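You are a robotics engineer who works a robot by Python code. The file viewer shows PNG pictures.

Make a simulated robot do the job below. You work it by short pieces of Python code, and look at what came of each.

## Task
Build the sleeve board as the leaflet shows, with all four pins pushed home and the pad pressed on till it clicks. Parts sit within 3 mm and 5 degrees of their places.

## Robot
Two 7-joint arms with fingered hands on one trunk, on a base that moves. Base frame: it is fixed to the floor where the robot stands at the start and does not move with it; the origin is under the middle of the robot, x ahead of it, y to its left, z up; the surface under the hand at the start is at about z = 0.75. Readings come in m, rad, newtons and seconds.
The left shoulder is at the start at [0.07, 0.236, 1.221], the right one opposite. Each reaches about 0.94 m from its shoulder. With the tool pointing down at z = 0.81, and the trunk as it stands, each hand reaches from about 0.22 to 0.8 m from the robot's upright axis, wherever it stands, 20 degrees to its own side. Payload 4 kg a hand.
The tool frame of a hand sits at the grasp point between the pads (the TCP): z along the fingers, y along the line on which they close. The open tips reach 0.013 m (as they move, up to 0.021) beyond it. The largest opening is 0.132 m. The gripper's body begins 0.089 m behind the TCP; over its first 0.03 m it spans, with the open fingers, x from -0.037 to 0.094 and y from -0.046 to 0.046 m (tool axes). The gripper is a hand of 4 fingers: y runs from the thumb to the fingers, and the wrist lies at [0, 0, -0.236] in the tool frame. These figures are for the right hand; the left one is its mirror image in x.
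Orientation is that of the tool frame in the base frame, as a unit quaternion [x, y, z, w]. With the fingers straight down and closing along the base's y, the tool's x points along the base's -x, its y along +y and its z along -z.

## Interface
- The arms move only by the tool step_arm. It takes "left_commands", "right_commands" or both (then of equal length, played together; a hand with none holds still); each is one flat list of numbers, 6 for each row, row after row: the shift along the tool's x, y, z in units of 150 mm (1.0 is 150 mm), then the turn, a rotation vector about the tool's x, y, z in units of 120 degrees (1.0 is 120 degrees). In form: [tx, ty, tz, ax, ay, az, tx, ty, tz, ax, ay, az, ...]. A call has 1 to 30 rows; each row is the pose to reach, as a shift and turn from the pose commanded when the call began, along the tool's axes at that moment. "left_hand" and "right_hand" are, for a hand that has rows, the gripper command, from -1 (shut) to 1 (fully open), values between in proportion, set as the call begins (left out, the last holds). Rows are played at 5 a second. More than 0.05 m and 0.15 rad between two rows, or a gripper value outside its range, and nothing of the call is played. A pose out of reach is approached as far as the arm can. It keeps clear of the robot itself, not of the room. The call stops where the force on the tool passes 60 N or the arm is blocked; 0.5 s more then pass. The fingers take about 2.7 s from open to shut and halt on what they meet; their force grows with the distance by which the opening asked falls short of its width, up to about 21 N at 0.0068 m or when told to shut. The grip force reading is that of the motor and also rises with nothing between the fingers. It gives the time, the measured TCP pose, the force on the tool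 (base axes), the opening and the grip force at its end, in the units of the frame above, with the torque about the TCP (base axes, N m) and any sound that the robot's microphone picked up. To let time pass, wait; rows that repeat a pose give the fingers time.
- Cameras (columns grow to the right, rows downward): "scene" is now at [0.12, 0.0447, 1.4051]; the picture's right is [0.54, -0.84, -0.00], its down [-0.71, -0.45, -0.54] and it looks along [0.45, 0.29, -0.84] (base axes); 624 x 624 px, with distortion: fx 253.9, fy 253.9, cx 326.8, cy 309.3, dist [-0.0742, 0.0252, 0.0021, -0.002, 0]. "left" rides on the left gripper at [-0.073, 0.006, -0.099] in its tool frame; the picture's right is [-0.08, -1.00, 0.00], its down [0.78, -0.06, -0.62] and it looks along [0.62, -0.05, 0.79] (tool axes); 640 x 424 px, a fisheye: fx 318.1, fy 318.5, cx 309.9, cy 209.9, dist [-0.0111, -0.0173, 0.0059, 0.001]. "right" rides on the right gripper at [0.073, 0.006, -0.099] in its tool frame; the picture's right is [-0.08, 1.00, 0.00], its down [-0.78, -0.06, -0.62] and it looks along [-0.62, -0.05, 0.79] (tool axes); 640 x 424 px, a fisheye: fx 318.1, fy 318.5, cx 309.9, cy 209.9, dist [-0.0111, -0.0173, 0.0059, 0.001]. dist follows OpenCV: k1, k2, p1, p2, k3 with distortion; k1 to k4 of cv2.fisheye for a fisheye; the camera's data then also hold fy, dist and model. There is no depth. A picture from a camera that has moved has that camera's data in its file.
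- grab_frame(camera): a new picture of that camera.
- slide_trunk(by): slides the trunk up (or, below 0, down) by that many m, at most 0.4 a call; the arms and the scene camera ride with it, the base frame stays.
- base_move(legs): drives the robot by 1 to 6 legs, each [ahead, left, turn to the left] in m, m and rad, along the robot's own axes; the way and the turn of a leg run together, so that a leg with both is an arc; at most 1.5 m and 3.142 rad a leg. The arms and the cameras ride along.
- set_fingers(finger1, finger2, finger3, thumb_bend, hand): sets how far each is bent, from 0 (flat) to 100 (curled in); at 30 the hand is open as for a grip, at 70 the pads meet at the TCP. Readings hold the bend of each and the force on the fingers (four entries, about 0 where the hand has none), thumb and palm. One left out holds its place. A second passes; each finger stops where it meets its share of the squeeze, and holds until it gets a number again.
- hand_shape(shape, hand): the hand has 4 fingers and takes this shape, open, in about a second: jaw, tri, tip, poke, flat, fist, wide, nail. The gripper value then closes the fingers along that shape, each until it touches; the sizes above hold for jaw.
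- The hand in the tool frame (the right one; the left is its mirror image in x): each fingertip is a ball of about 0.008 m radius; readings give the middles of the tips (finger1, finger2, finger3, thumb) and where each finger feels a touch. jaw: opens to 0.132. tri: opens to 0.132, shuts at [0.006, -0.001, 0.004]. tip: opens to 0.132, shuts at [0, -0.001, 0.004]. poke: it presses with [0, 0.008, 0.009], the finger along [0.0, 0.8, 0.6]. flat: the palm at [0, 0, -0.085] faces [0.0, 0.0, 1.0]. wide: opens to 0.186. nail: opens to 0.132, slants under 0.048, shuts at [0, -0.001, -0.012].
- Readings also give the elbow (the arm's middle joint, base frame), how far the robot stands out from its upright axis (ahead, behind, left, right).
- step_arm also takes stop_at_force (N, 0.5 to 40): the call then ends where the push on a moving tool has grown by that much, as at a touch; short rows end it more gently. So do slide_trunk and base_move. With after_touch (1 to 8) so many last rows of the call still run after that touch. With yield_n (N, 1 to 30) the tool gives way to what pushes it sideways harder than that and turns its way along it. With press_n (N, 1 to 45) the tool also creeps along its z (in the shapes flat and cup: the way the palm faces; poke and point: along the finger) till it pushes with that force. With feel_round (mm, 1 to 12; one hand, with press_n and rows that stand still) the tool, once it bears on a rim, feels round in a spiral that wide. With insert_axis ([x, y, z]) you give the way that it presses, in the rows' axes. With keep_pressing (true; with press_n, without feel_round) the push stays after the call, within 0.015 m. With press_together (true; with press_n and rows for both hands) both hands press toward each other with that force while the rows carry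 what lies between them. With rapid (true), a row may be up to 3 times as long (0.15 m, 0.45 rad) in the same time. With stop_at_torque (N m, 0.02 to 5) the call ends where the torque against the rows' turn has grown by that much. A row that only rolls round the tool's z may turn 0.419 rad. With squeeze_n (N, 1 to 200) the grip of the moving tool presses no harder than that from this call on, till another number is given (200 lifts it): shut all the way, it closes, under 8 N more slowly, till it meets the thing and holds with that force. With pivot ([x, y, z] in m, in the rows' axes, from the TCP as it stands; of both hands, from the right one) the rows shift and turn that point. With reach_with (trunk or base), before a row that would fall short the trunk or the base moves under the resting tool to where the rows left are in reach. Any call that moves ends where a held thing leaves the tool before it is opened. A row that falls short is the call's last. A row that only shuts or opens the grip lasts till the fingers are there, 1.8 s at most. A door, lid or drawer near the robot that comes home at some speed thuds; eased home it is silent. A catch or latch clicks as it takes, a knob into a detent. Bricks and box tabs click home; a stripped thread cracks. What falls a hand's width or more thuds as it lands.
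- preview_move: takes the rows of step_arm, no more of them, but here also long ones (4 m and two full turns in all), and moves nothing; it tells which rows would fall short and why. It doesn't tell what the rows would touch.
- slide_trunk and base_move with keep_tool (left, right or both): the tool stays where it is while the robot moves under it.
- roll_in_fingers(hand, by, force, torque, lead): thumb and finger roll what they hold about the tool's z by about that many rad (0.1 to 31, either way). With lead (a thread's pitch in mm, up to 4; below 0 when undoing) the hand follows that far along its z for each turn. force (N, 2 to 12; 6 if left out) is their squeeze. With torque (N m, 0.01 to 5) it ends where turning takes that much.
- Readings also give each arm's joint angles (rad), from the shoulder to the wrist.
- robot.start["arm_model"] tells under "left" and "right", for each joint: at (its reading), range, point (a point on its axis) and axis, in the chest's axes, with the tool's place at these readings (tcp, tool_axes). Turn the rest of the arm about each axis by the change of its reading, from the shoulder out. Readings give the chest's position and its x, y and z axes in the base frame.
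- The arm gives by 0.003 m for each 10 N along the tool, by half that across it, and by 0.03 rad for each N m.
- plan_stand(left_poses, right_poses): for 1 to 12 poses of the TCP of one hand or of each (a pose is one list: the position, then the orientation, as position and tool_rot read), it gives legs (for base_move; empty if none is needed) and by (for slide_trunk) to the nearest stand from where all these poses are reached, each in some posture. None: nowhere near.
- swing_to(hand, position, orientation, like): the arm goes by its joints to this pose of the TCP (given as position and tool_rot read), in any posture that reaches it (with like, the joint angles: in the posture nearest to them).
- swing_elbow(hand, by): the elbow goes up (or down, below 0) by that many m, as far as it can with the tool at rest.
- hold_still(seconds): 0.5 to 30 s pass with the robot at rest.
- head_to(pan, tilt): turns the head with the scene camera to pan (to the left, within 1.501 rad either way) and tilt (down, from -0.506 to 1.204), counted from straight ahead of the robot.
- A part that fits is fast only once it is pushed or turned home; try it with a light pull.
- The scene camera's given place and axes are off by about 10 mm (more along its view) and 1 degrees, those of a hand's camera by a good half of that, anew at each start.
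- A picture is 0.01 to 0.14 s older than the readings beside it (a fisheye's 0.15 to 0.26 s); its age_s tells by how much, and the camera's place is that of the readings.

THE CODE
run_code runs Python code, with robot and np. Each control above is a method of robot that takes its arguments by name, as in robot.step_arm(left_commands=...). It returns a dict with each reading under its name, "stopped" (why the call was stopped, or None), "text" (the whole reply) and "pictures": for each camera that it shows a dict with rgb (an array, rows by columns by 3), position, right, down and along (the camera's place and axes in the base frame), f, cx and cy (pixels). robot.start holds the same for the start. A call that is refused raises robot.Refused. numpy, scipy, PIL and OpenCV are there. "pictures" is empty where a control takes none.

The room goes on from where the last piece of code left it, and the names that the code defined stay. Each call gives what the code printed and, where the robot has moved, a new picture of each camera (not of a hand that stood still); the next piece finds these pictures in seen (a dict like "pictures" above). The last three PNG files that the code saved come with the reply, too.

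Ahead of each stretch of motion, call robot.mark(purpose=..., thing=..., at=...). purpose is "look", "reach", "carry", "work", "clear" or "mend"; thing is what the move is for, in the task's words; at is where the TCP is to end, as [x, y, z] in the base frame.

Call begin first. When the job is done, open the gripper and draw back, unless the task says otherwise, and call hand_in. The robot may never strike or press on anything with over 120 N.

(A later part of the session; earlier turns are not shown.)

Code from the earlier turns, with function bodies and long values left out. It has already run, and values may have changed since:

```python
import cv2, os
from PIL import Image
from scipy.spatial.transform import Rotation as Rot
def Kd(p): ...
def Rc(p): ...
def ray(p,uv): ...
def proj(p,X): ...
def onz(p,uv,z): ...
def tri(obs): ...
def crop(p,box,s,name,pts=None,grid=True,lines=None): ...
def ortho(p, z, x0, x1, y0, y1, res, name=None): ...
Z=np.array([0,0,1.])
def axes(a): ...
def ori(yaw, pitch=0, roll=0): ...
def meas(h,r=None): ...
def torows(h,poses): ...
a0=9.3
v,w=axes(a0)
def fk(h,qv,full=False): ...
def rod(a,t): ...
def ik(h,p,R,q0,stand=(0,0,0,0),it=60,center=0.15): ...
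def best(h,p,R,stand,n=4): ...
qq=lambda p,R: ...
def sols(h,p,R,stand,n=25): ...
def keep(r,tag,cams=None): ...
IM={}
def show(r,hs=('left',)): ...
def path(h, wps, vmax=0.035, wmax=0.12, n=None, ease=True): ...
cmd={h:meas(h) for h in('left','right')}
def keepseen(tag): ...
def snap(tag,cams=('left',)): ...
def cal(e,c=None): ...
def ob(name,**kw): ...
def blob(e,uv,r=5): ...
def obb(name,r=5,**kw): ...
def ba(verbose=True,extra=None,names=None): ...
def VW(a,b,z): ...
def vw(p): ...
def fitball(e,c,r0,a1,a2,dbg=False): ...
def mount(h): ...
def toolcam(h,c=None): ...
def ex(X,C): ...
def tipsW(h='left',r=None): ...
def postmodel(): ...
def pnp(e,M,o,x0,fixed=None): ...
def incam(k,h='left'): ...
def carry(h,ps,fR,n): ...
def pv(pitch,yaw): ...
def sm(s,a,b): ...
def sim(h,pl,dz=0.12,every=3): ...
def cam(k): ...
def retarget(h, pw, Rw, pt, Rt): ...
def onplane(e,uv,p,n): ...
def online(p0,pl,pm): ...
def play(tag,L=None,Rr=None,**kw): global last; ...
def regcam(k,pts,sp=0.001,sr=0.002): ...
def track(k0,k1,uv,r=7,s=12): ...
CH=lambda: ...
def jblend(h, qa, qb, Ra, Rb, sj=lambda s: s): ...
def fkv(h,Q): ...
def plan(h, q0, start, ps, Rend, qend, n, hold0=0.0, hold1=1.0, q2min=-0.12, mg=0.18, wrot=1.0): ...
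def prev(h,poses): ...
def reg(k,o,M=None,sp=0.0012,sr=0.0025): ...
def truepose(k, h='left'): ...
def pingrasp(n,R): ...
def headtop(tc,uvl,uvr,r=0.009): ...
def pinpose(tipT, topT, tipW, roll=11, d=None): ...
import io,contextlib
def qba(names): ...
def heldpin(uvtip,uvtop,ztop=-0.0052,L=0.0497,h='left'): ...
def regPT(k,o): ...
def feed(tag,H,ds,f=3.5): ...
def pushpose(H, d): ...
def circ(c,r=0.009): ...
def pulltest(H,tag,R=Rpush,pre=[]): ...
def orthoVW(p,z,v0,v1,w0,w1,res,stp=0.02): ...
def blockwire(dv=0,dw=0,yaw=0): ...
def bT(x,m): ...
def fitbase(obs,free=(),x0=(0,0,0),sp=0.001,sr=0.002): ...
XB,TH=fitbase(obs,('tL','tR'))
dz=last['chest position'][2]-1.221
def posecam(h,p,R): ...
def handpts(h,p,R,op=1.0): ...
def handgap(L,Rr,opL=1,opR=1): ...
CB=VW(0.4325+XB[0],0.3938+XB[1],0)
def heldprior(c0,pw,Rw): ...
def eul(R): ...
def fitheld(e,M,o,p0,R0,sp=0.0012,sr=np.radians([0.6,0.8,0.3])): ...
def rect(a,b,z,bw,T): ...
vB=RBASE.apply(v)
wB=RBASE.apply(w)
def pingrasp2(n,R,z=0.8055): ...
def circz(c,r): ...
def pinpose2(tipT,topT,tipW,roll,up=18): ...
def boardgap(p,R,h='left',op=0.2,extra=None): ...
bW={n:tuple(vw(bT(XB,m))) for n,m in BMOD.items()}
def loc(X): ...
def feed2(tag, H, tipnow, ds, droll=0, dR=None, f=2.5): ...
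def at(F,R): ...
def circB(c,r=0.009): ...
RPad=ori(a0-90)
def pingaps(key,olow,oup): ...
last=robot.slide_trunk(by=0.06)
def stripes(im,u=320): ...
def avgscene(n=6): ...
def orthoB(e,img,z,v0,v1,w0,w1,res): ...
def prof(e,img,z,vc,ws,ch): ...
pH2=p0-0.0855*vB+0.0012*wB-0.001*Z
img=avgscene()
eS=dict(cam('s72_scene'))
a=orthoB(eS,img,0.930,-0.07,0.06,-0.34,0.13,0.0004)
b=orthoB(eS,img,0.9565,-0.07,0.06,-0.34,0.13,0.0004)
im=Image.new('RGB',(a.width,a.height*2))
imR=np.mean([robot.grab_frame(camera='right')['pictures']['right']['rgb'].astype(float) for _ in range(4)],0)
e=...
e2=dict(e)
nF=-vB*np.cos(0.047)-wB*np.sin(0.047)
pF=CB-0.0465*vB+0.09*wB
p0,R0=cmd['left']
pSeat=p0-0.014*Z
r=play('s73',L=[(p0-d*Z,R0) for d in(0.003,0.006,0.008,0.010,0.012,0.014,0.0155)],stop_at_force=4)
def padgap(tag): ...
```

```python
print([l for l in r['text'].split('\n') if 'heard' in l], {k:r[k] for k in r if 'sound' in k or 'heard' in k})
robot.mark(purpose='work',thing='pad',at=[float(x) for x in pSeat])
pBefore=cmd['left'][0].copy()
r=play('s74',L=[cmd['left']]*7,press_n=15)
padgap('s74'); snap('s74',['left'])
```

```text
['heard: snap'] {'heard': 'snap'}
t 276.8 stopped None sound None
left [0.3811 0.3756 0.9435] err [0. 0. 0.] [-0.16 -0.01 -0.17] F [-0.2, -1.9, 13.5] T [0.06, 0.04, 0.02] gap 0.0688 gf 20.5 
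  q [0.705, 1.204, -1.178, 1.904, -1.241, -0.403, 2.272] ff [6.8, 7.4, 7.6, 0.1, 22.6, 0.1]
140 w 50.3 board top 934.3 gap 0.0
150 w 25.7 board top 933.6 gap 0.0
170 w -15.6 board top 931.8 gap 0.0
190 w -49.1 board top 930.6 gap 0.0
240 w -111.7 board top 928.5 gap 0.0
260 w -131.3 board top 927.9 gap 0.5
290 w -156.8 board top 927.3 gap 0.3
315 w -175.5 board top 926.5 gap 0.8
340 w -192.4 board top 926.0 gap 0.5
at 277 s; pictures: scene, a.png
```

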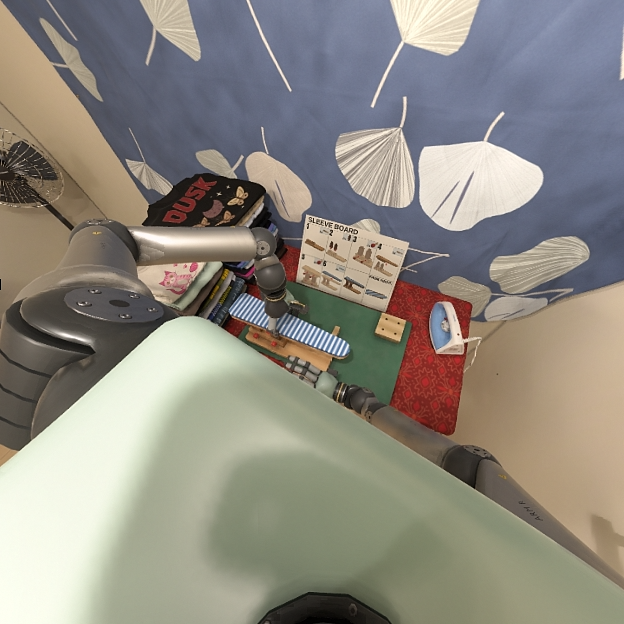

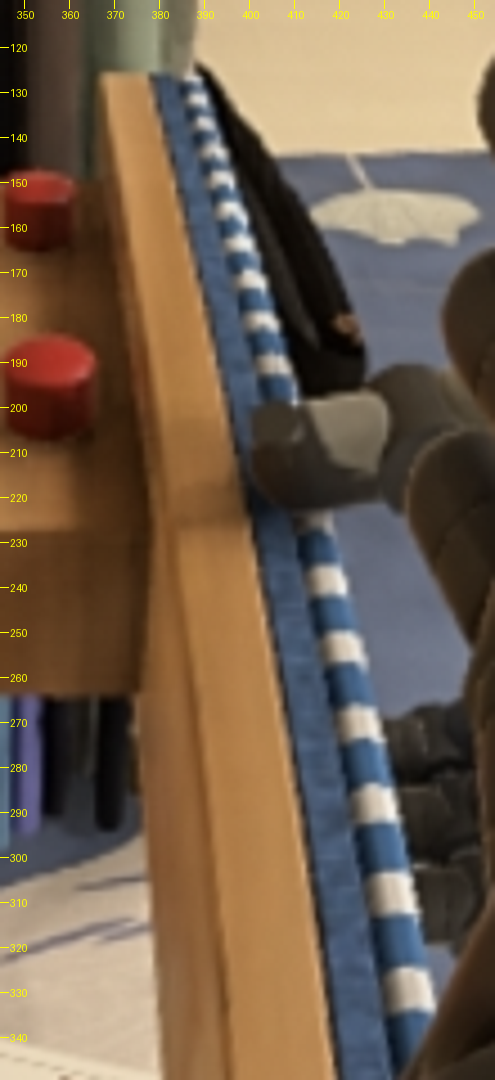

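```python
robot.mark(purpose='work',thing='pad',at=[float(x) for x in pSeat+0.002*Z])
r=play('s75',L=[cmd['left']]*8,press_n=4.5,insert_axis=[0,0,-1])
padgap('s75'); snap('s75',['left'])
```

```text
t 278.6 stopped None sound None
left [0.3808 0.3761 0.948 ] err [0. 0. 0.] [-0.17  0.15 -0.01] F [-1.0, 0.9, -6.2] T [-0.08, -0.02, 0.05] gap 0.0687 gf 21.2 
  q [0.709, 1.216, -1.171, 1.925, -1.255, -0.394, 2.286] ff [7.1, 7.4, 6.6, 0.0, 21.2, 0.1]
140 w 50.4 board top 931.9 gap 0.0
150 w 25.7 board top 933.1 gap 0.0
170 w -15.6 board top 932.9 gap 0.0
190 w -49.3 board top 933.9 gap 0.0
240 w -110.6 board top 906.9 gap 0.0
260 w -130.0 board top 905.9 gap 8.8
290 w -157.5 board top 936.2 gap 0.0
315 -
340 -
at 279 s; pictures: scene, left, a.png
```

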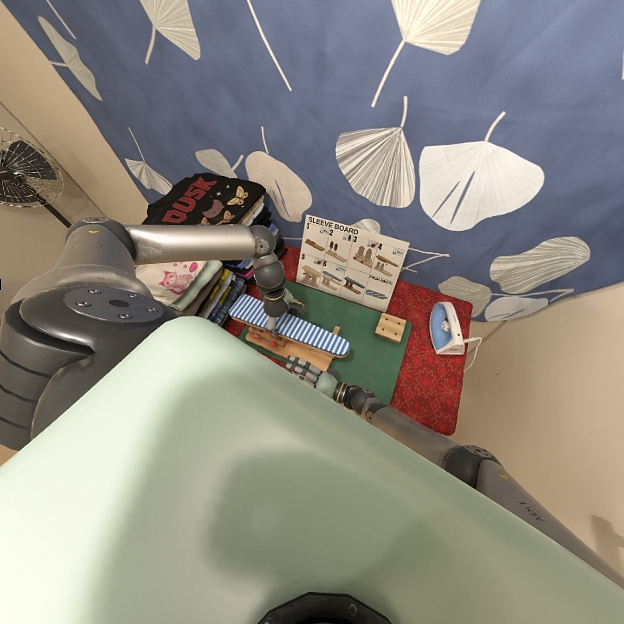

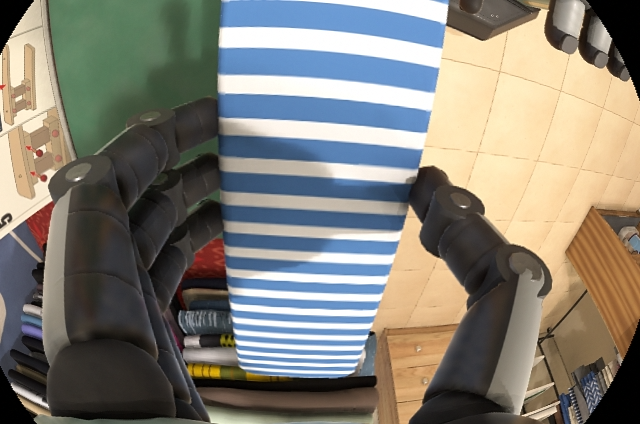

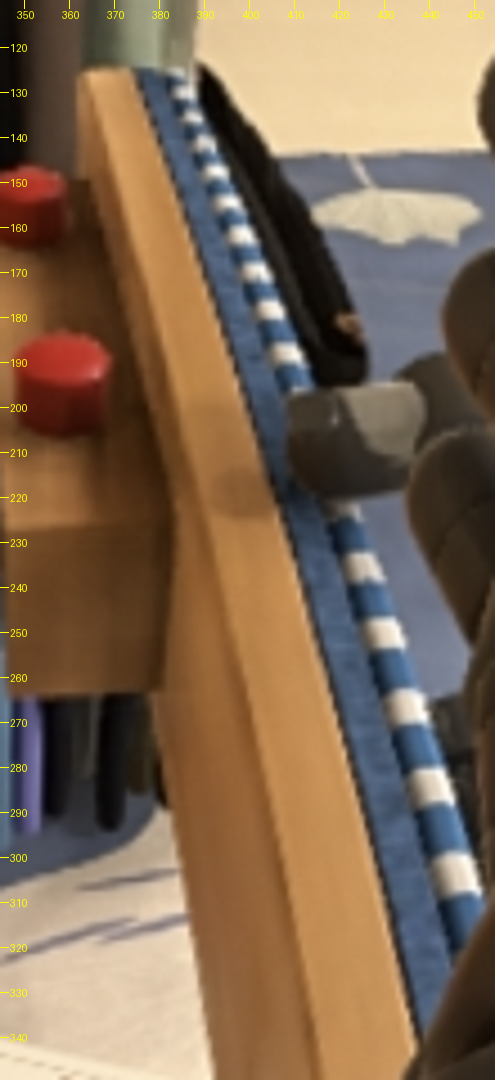

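```python
robot.mark(purpose='work',thing='pad',at=[float(x) for x in pSeat])
r=play('s76',L=[cmd['left']]*7,press_n=2)
def boardline(n=3):
    imR=np.mean([robot.grab_frame(camera='right')['pictures']['right']['rgb'].astype(float) for _ in range(n)],0)
    e2=dict(e); e2['rgb']=imR.astype(np.uint8); crop(e2,(215,110,455,350),4.5,'/tmp/a.png'); P_=[]
    for row in(135,140,150,160,170,180,190,240,260,280,300,320,335):
        x=imR[row-1:row+2].mean(0); d=x[:,0]-x[:,2]; uc=int(374+(row-125)*0.26); u=np.arange(uc-9,uc+12)
        k=[k for k in u if d[k]>25>=d[k+1] and d[k+3]<0]
        if k: k=k[-1]; P_.append(loc(onplane(e,(k+(d[k]-25)/(d[k]-d[k+1]),row),pF,nF)-CB)[1:])
    P_=np.array(P_); c=np.polyfit(P_[:,0],P_[:,1],1); print(P_.T,'tilt deg',round(np.degrees(c[0]),2),'z at posts L,R',np.round(np.polyval(c,[40,-40]),1))
boardline()
```

```text
t 280.4 stopped None sound None
left [0.3815 0.3761 0.944 ] err [0. 0. 0.] [-0.1   0.24 -0.01] F [0.1, -1.4, 2.6] T [0.02, -0.04, 0.03] gap 0.0686 gf 21.2 
  q [0.703, 1.208, -1.173, 1.911, -1.246, -0.4, 2.276] ff [7.1, 7.3, 6.8, 0.0, 21.8, 0.0]
[[  64.    50.4   25.8    4.   -15.6  -33.2  -49.1 -111.9 -131.5 -149.  -164.8 -179.4 -189.6]
 [ 931.1  930.7  931.   931.   930.7  931.   930.9  930.7  930.8  930.8  930.7  930.7  930.8]] tilt deg 0.05 z at posts L,R [930.9 930.9]
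at 280 s; pictures: scene, left, a.png
```

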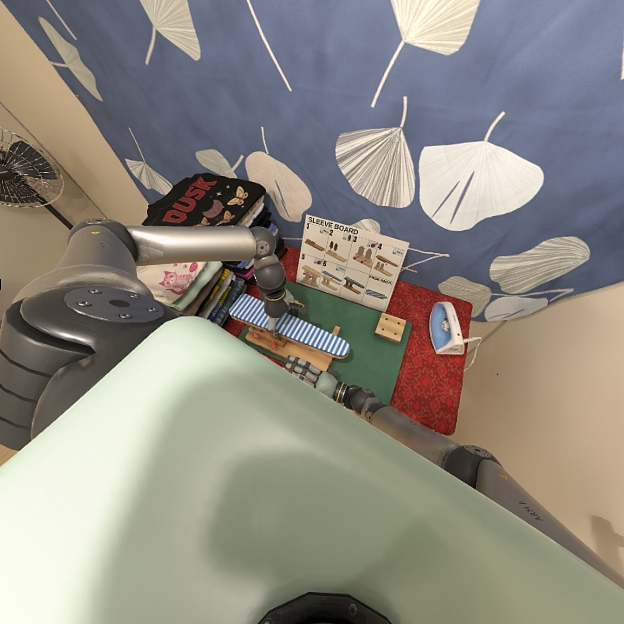

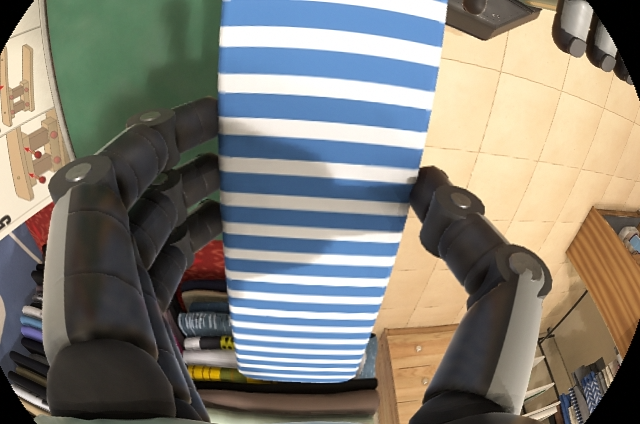

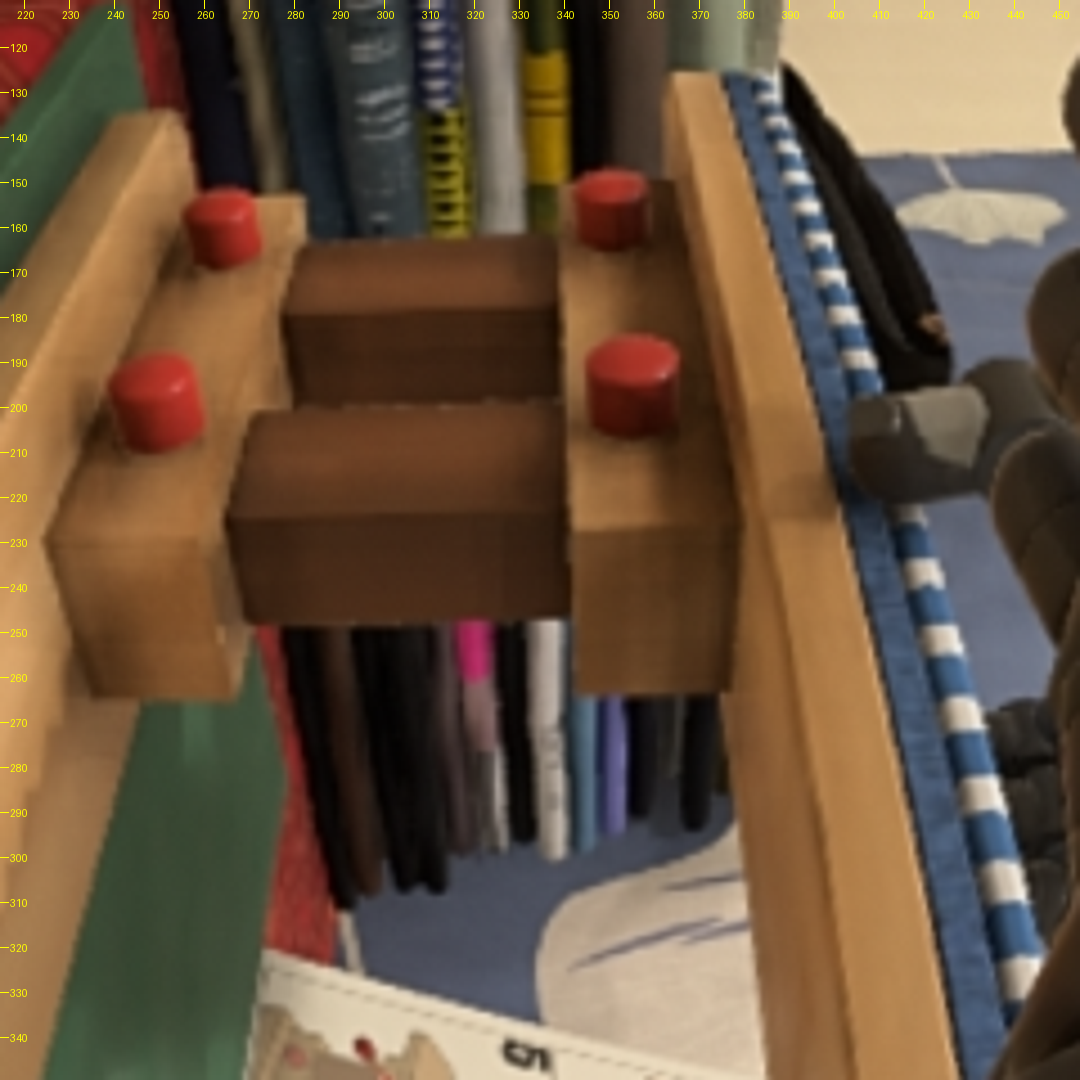

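```python
p0,R0=cmd['left']; pup=p0+VW(-0.004,0,0.05); Rup=Rot.from_rotvec(-np.radians(4)*w)*R0
pl=[(p0,R0),(p0+0.0005*Z,R0),(p0+0.002*Z,R0),(p0+0.010*Z,R0),(p0+0.025*Z,R0),(p0+VW(-0.002,0,0.041),Rot.from_rotvec(-np.radians(2)*w)*R0),(pup,Rup)]
if prev('left',pl):
    robot.mark(purpose='clear',thing='pad',at=[float(x) for x in pup])
    r=play('s77',L=pl,left_hand=0.9); snap('s77',['left','right'])
    boardline()
```

```text
every row is in reach
t 284.6 stopped None sound None
left [0.3788 0.3771 0.9922] err [ 1.2  1.6 -1.8] [-0.    0.34 -0.01] F [0.3, 0.3, 0.1] T [0.03, -0.01, 0.0] gap 0.1248 gf 0.0 
  q [0.73, 1.302, -1.126, 2.08, -1.288, -0.407, 2.37] ff [0.0, 0.0, 0.1, 0.2, 0.1, 0.0]
[[  63.9   50.4   25.8    3.9  -15.6  -33.2  -49.1 -111.8 -131.4 -148.9 -164.7 -179.2 -189.4]
 [ 932.3  932.   931.7  931.5  931.3  931.2  930.9  930.1  929.7  929.4  929.3  929.   929. ]] tilt deg 0.75 z at posts L,R [932.  930.9]
at 285 s; pictures: scene, left, a.png
```

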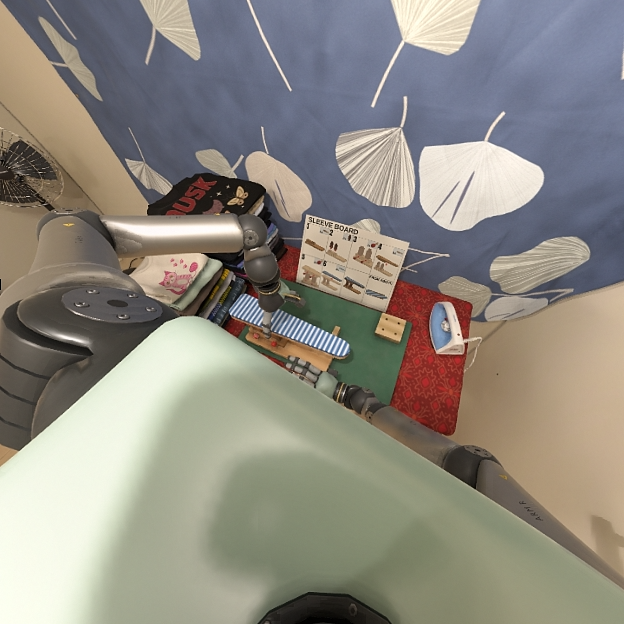

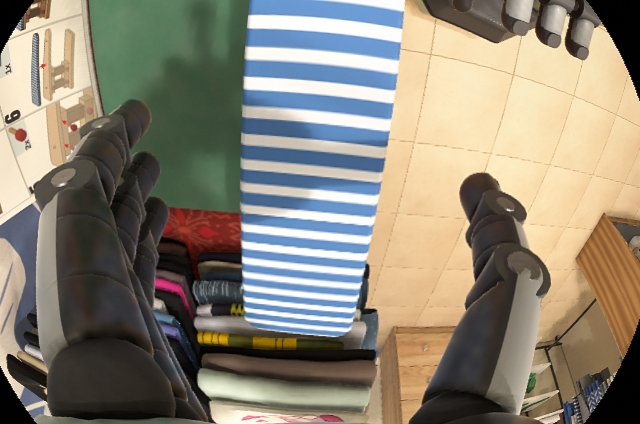

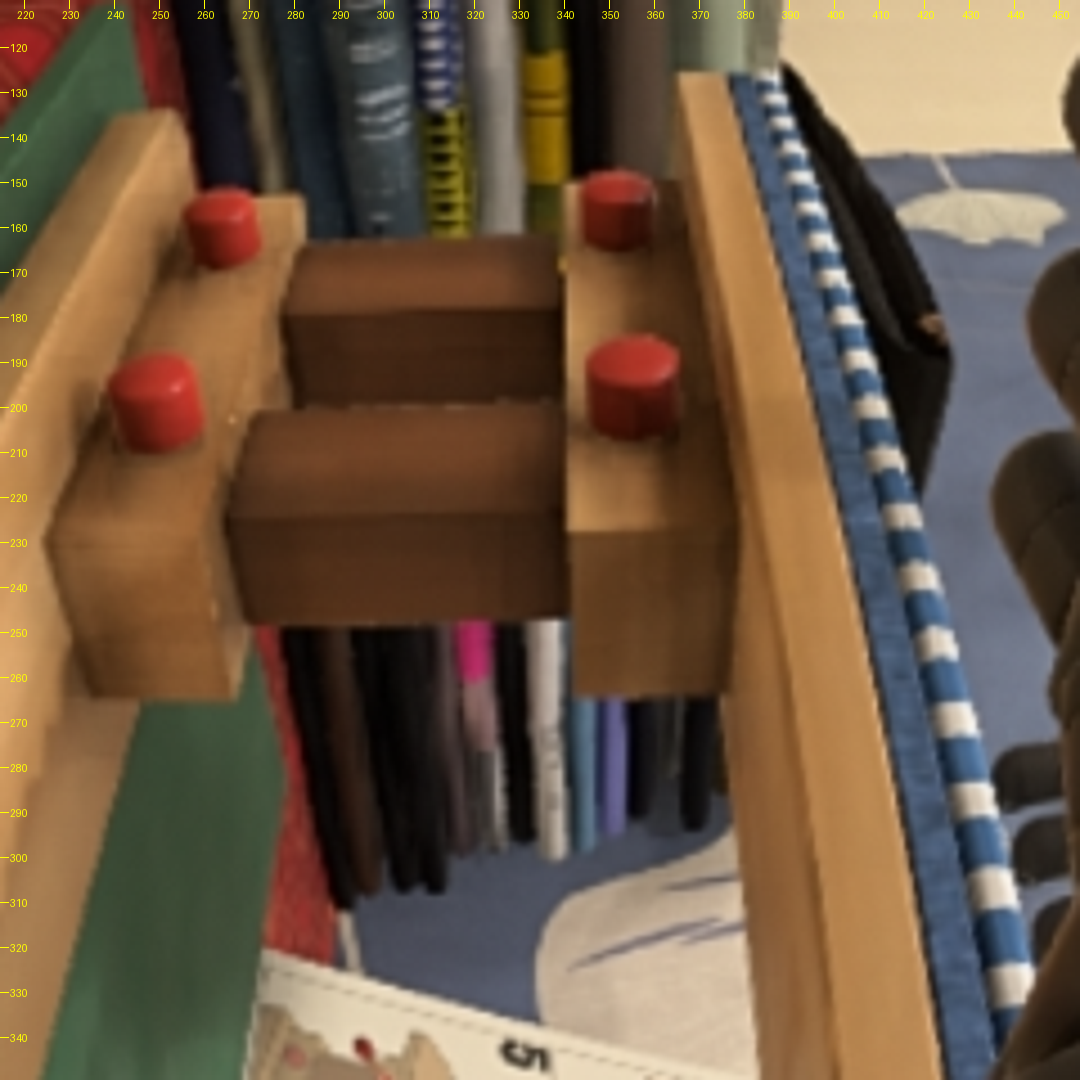

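```python
pingaps('s77_right',dict(bFR=(258.3,228.9),bFRb=(224,229.3),bBRb=(234.7,264.3),bBR=(266.6,265),bFL=(281.7,153)),dict(uFRb=(340.6,227.2),uBRb=(341.6,263.8),uFLb=(339.8,150.2),uFRt=(378.6,226.2)))
snap('s78',['scene'])
crop(IM['s78_scene'],(215,205,485,385),4.5,'/tmp/b.png',grid=False)
crop(IM['s43_scene'],(215,205,485,385),4.5,'/tmp/c.png',grid=False)
print([k for k in IM][:30])
```

```text
lower L top/bottom gap mm 2.0 2.5
lower R top/bottom gap mm -0.5 2.3
upper L top/bottom gap mm 0.1 2.4
upper R top/bottom gap mm -0.7 1.7
['s0_scene', 's0_right', 's0_left', 's1_scene', 's1_right', 's1_left', 's2_right', 's2_left', 's3_left', 's4_left', 's4_scene', 's4_right', 's5_left', 's7_left', 's8_left', 's9_left', 's10_left', 's11_left', 's12_left', 's13_left', 's14_left', 's15_left', 's16_left', 's17_left', 's19_left', 's20_left', 's21_left', 's22_left', 's23_left', 's23_right']
at 285 s; pictures: b.png, c.png
```

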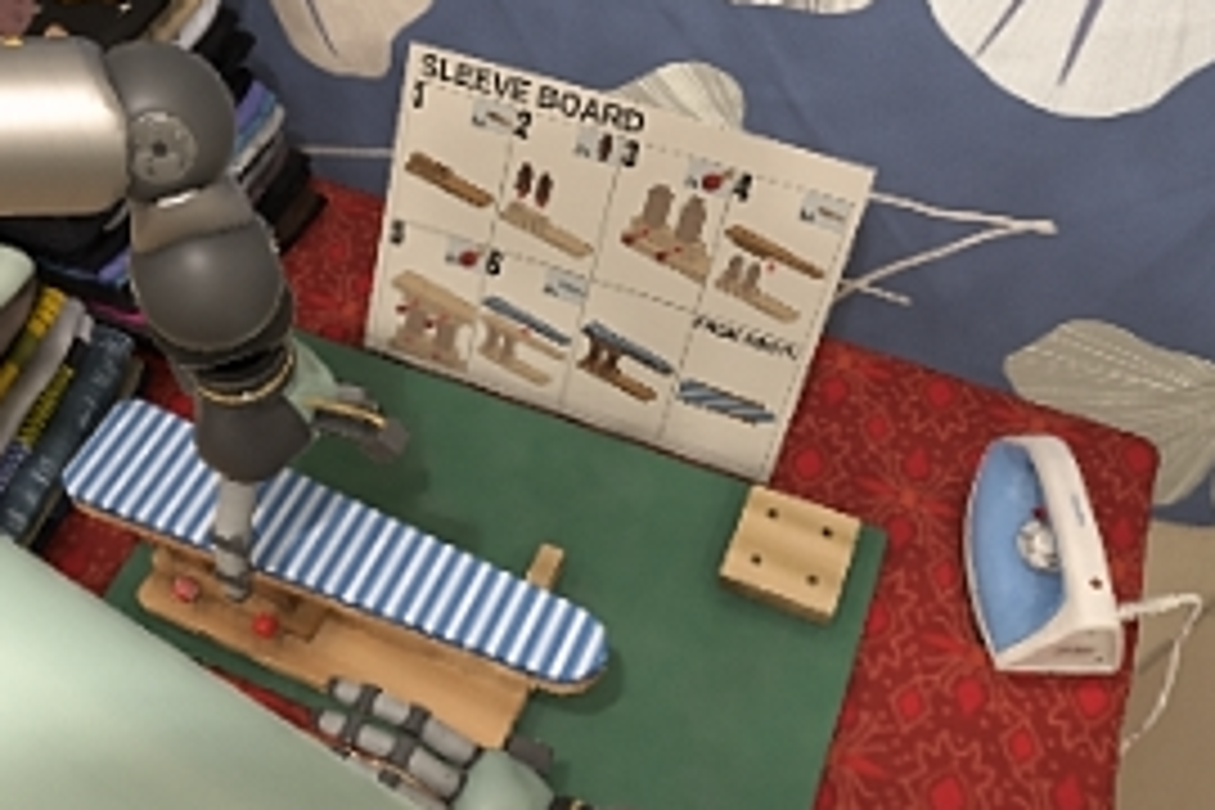

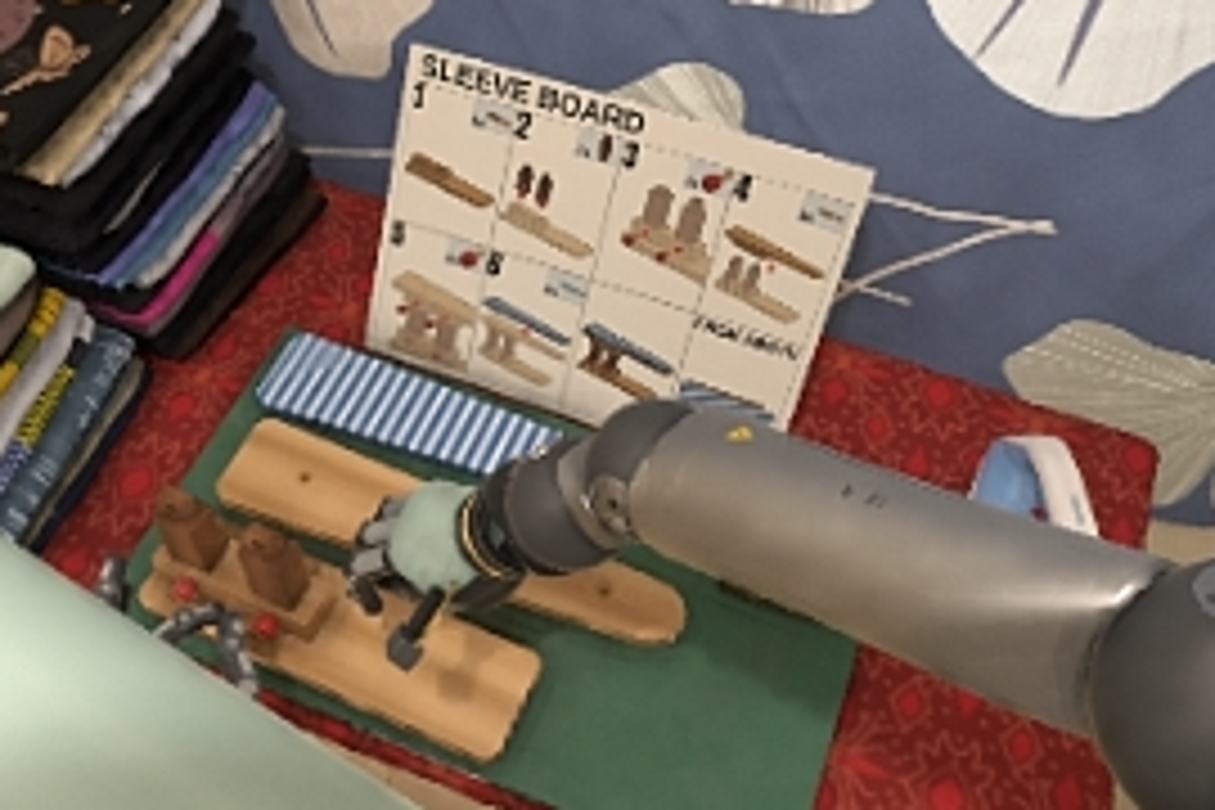

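```python
def heads(z,sides=(1,-1)):
    return [circB(bT(XB,(-0.022,0.04*s_,z))-g*vB,0.009) for s_ in sides for g in(0,0.0125)]
imR=np.mean([robot.grab_frame(camera='right')['pictures']['right']['rgb'].astype(float) for _ in range(6)],0)
with contextlib.redirect_stdout(io.StringIO()):
    e1=dict(reg('s77_right',dict(bFR=(258.3,228.9),bFRb=(224,229.3),bBRb=(234.7,264.3),bBR=(266.6,265),bFL=(281.7,153)),bW,sp=0.003,sr=0.004))
    e2=dict(reg('s77_right',dict(uFRb=(340.6,227.2),uBRb=(341.6,263.8),uFLb=(339.8,150.2),uFRt=(378.6,226.2)),bW,sp=0.003,sr=0.004))
e1['rgb']=e2['rgb']=np.clip(255*(imR/255)**0.7,0,255).astype(np.uint8)
crop(e1,(230,142,285,218),11,'/tmp/t1.png',lines=heads(0.8008)); crop(e2,(330,140,385,216),11,'/tmp/t2.png',lines=heads(0.8985))
A,B=Image.open('/tmp/t1.png'),Image.open('/tmp/t2.png'); im=Image.new('RGB',(A.width*2,A.height)); im.paste(A,(0,0)); im.paste(B,(A.width,0)); os.remove('/tmp/t1.png'); os.remove('/tmp/t2.png'); im.save('/tmp/a.png')
crop(cam('s43_right'),(310,25,420,70),11,'/tmp/b.png',lines=heads(0.8008))
crop(IM['s66_left'],(135,85,225,155),12,'/tmp/c.png')
```

```text
at 285 s; pictures: a.png, b.png, c.png
```

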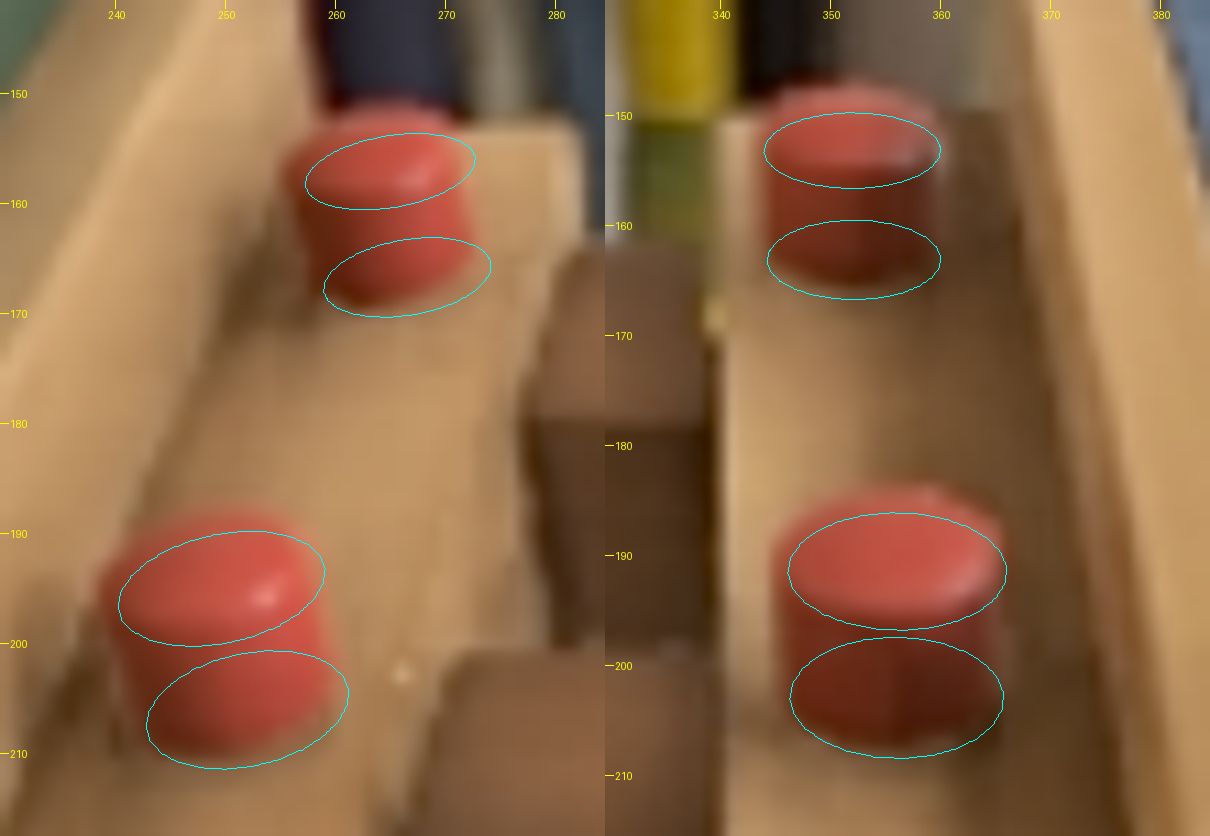

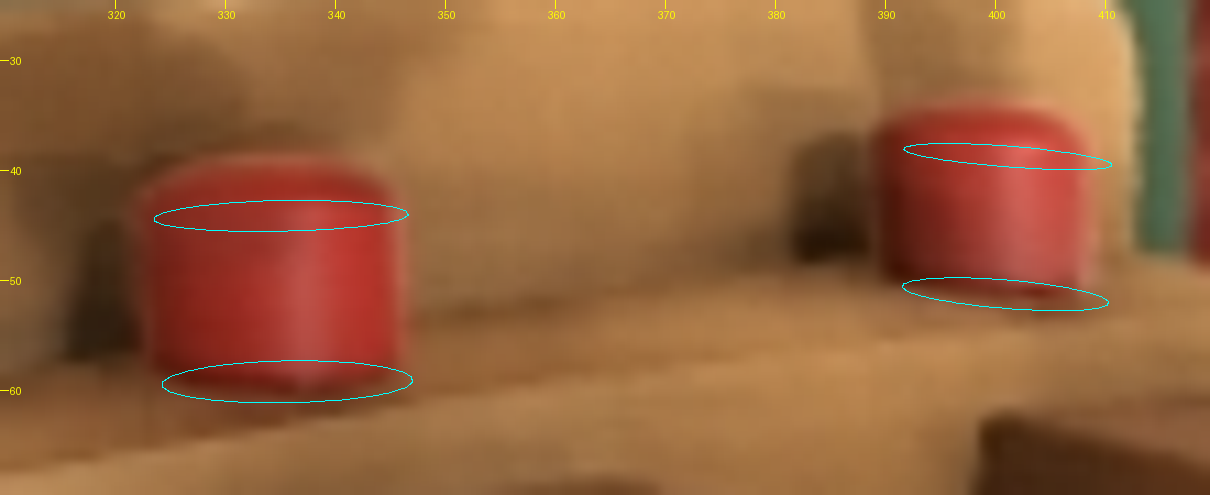

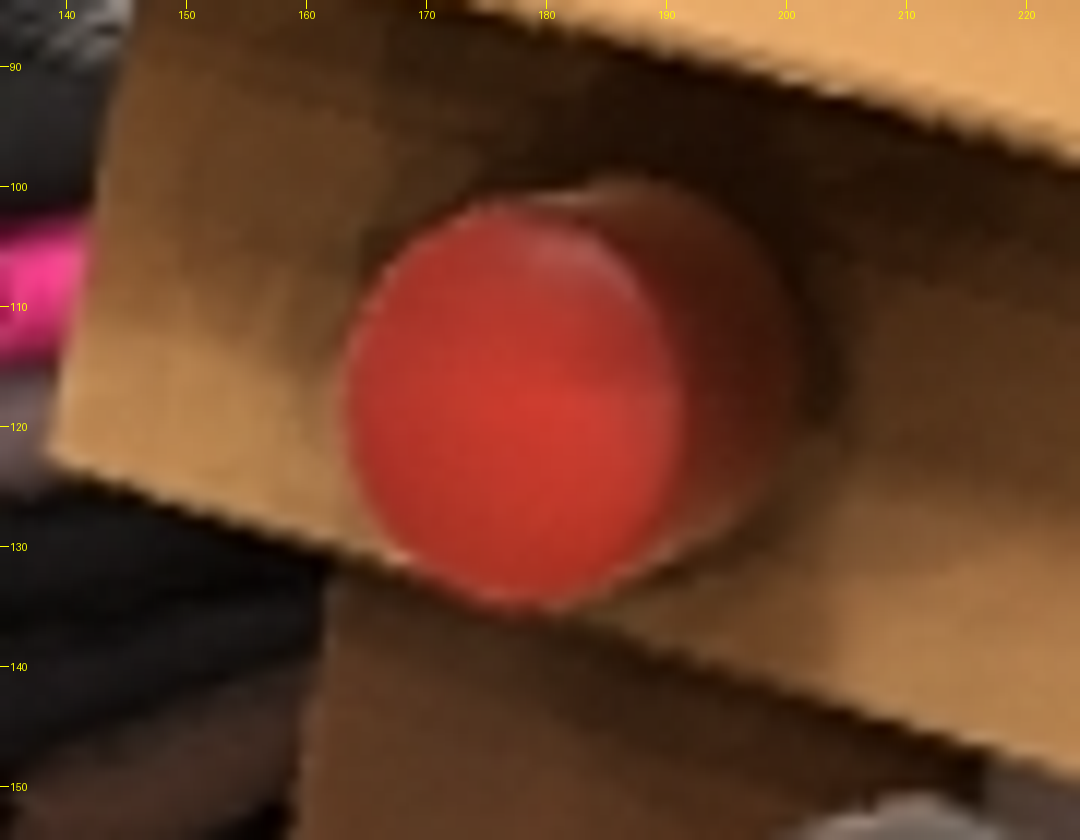

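```python
pLe=VW(0.36,0.36,1.06); RLe=Rot.from_rotvec(-np.radians(22)*w)*RPad
pRe=VW(0.285,0.10,0.90); RRe=ori(a0+1,0,80)
plL=path('left',[(cmd['left'][0]+VW(-0.012,0.008,0.035),Rot.from_rotvec(-np.radians(10)*w)*RPad),(pLe,RLe)],n=8)
plR=path('right',[(pRe,RRe)],n=8)
print(handgap(plL,plR).min(), vw(ik('right',pRe,RRe,last['right_joint angles'],(0,0,0,dz))[3]))
if prev('left',plL) and prev('right',plR):
    robot.mark(purpose='clear',thing='sleeve board',at=[float(x) for x in pLe])
    r=play('s79',L=plL,Rr=plR,left_hand=1,right_hand=1); print(vw(r['left_elbow']),vw(r['right_elbow']))
    snap('s79',['left','right','scene'])
    Image.fromarray(IM['s79_right']['rgb']).rotate(90,expand=True).resize((848,1280),Image.LANCZOS).save('/tmp/a.png')
    crop(IM['s79_scene'],(215,205,485,385),4.5,'/tmp/b.png',grid=False)
```

```text
0.076 [ 0.202  -0.3844  1.1831]
every row is in reach
every row is in reach
t 286.8 stopped None sound None
left [0.2971 0.415  1.0591] err [ 0.   1.6 -0.9] [ 0.17  0.1  -0.01] F [0.8, 0.4, 0.0] T [0.0, 0.0, -0.02] gap 0.1314 gf 0.1 
  q [0.714, 1.887, -1.457, 2.517, -0.552, -0.609, 2.068] ff [0.0, 0.0, 0.1, 0.0, 0.1, 0.0]
right [0.2656 0.1451 0.9004] err [0.5 0.4 0.4] [ 0.22  0.09 -0.21] F [0.3, -0.2, -0.5] T [0.04, -0.02, -0.01] gap 0.1317 gf 0.0 
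  q [0.702, 0.382, -2.04, 1.372, 0.23, 0.546, 0.639] ff [0.1, 0.0, 0.0, 0.0, 0.1, 0.0]
[0.1099 0.5637 1.514 ] [ 0.216  -0.3794  1.1945]
at 287 s; pictures: scene, right, left, a.png, b.png
```

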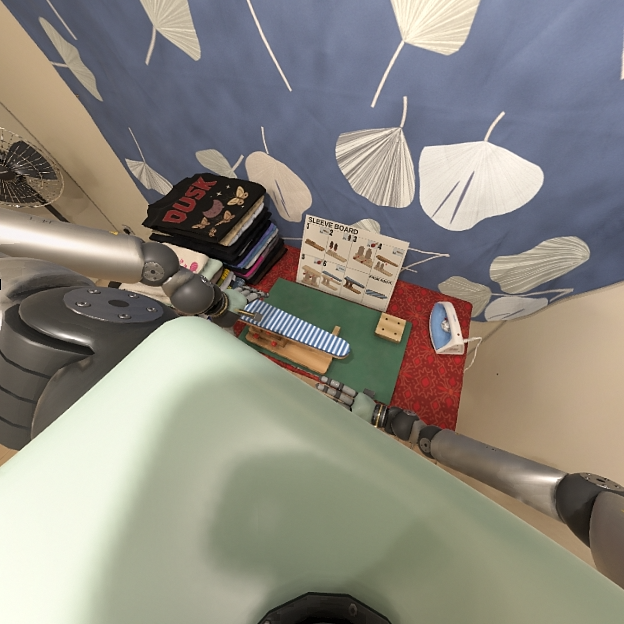

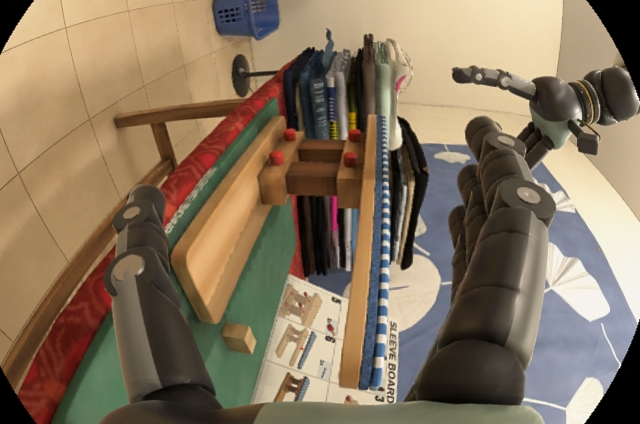

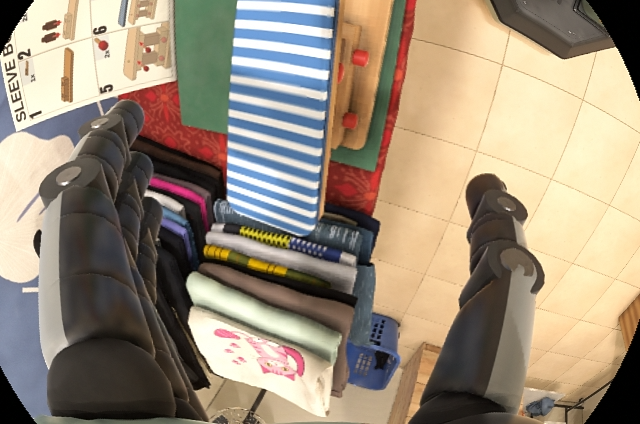

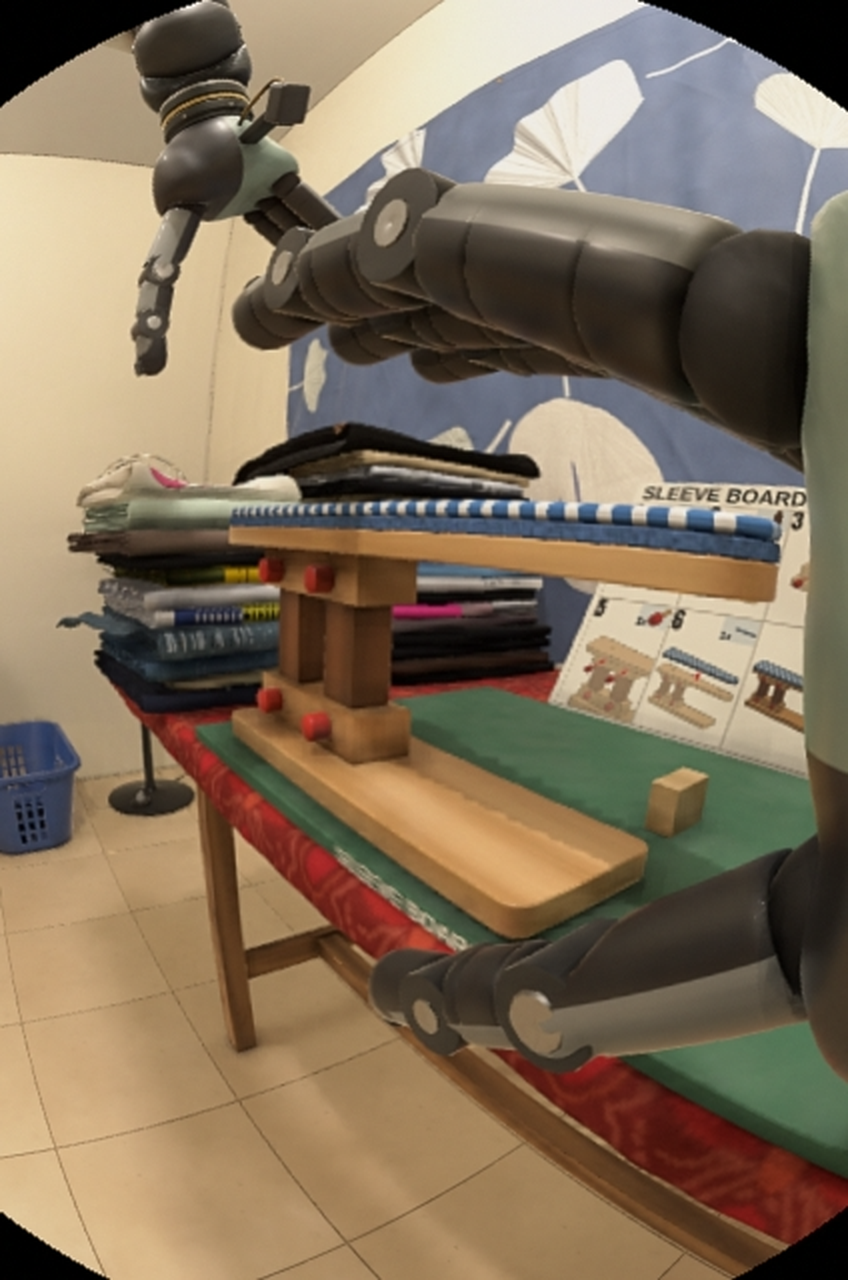

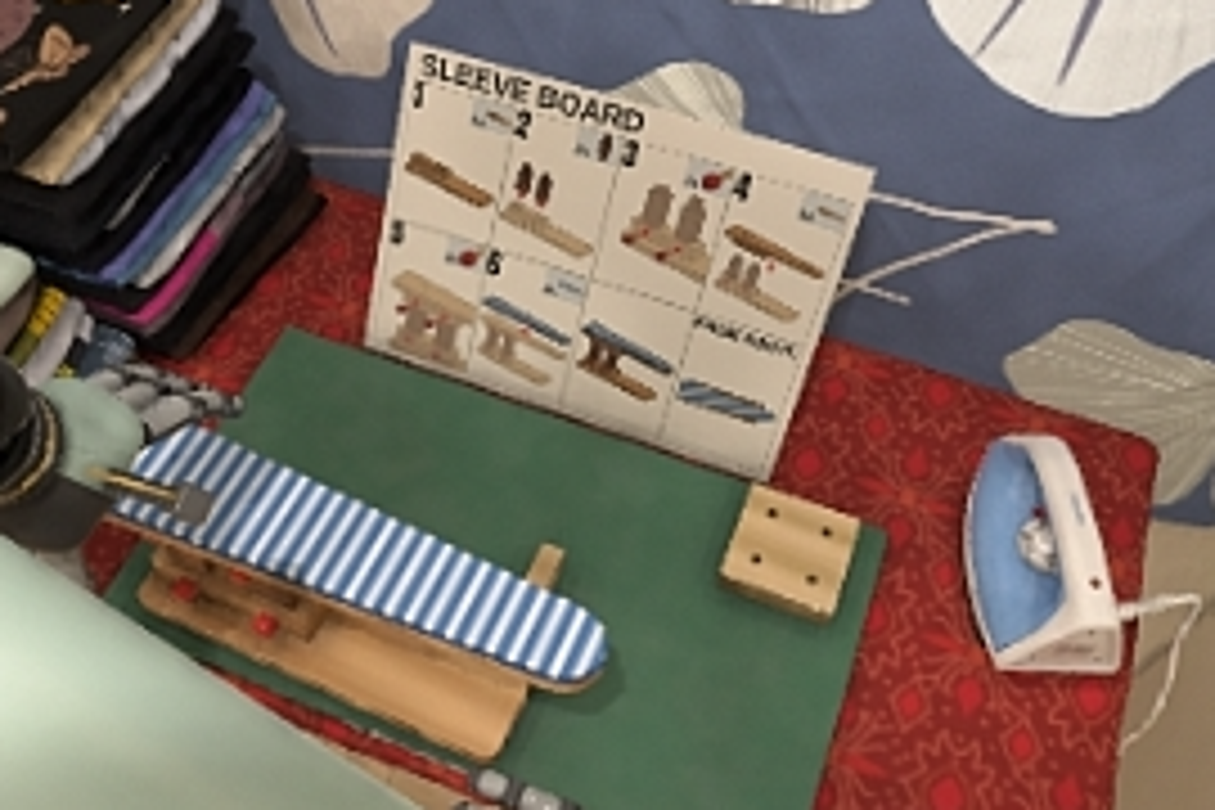

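```python
crop(IM['s79_right'],(325,290,405,400),9,'/tmp/a.png',grid=False)
a=orthoVW(cam('s0_scene'),0.765,0.3,0.95,-0.4,0.75,0.001,0.1); b=orthoVW(cam('s79_scene'),0.765,0.3,0.95,-0.4,0.75,0.001,0.1)
im=Image.new('RGB',(a.width,a.height*2)); im.paste(a,(0,0)); im.paste(b,(0,a.height)); im.save('/tmp/b.png')
```

```text
at 287 s; pictures: a.png, b.png
```

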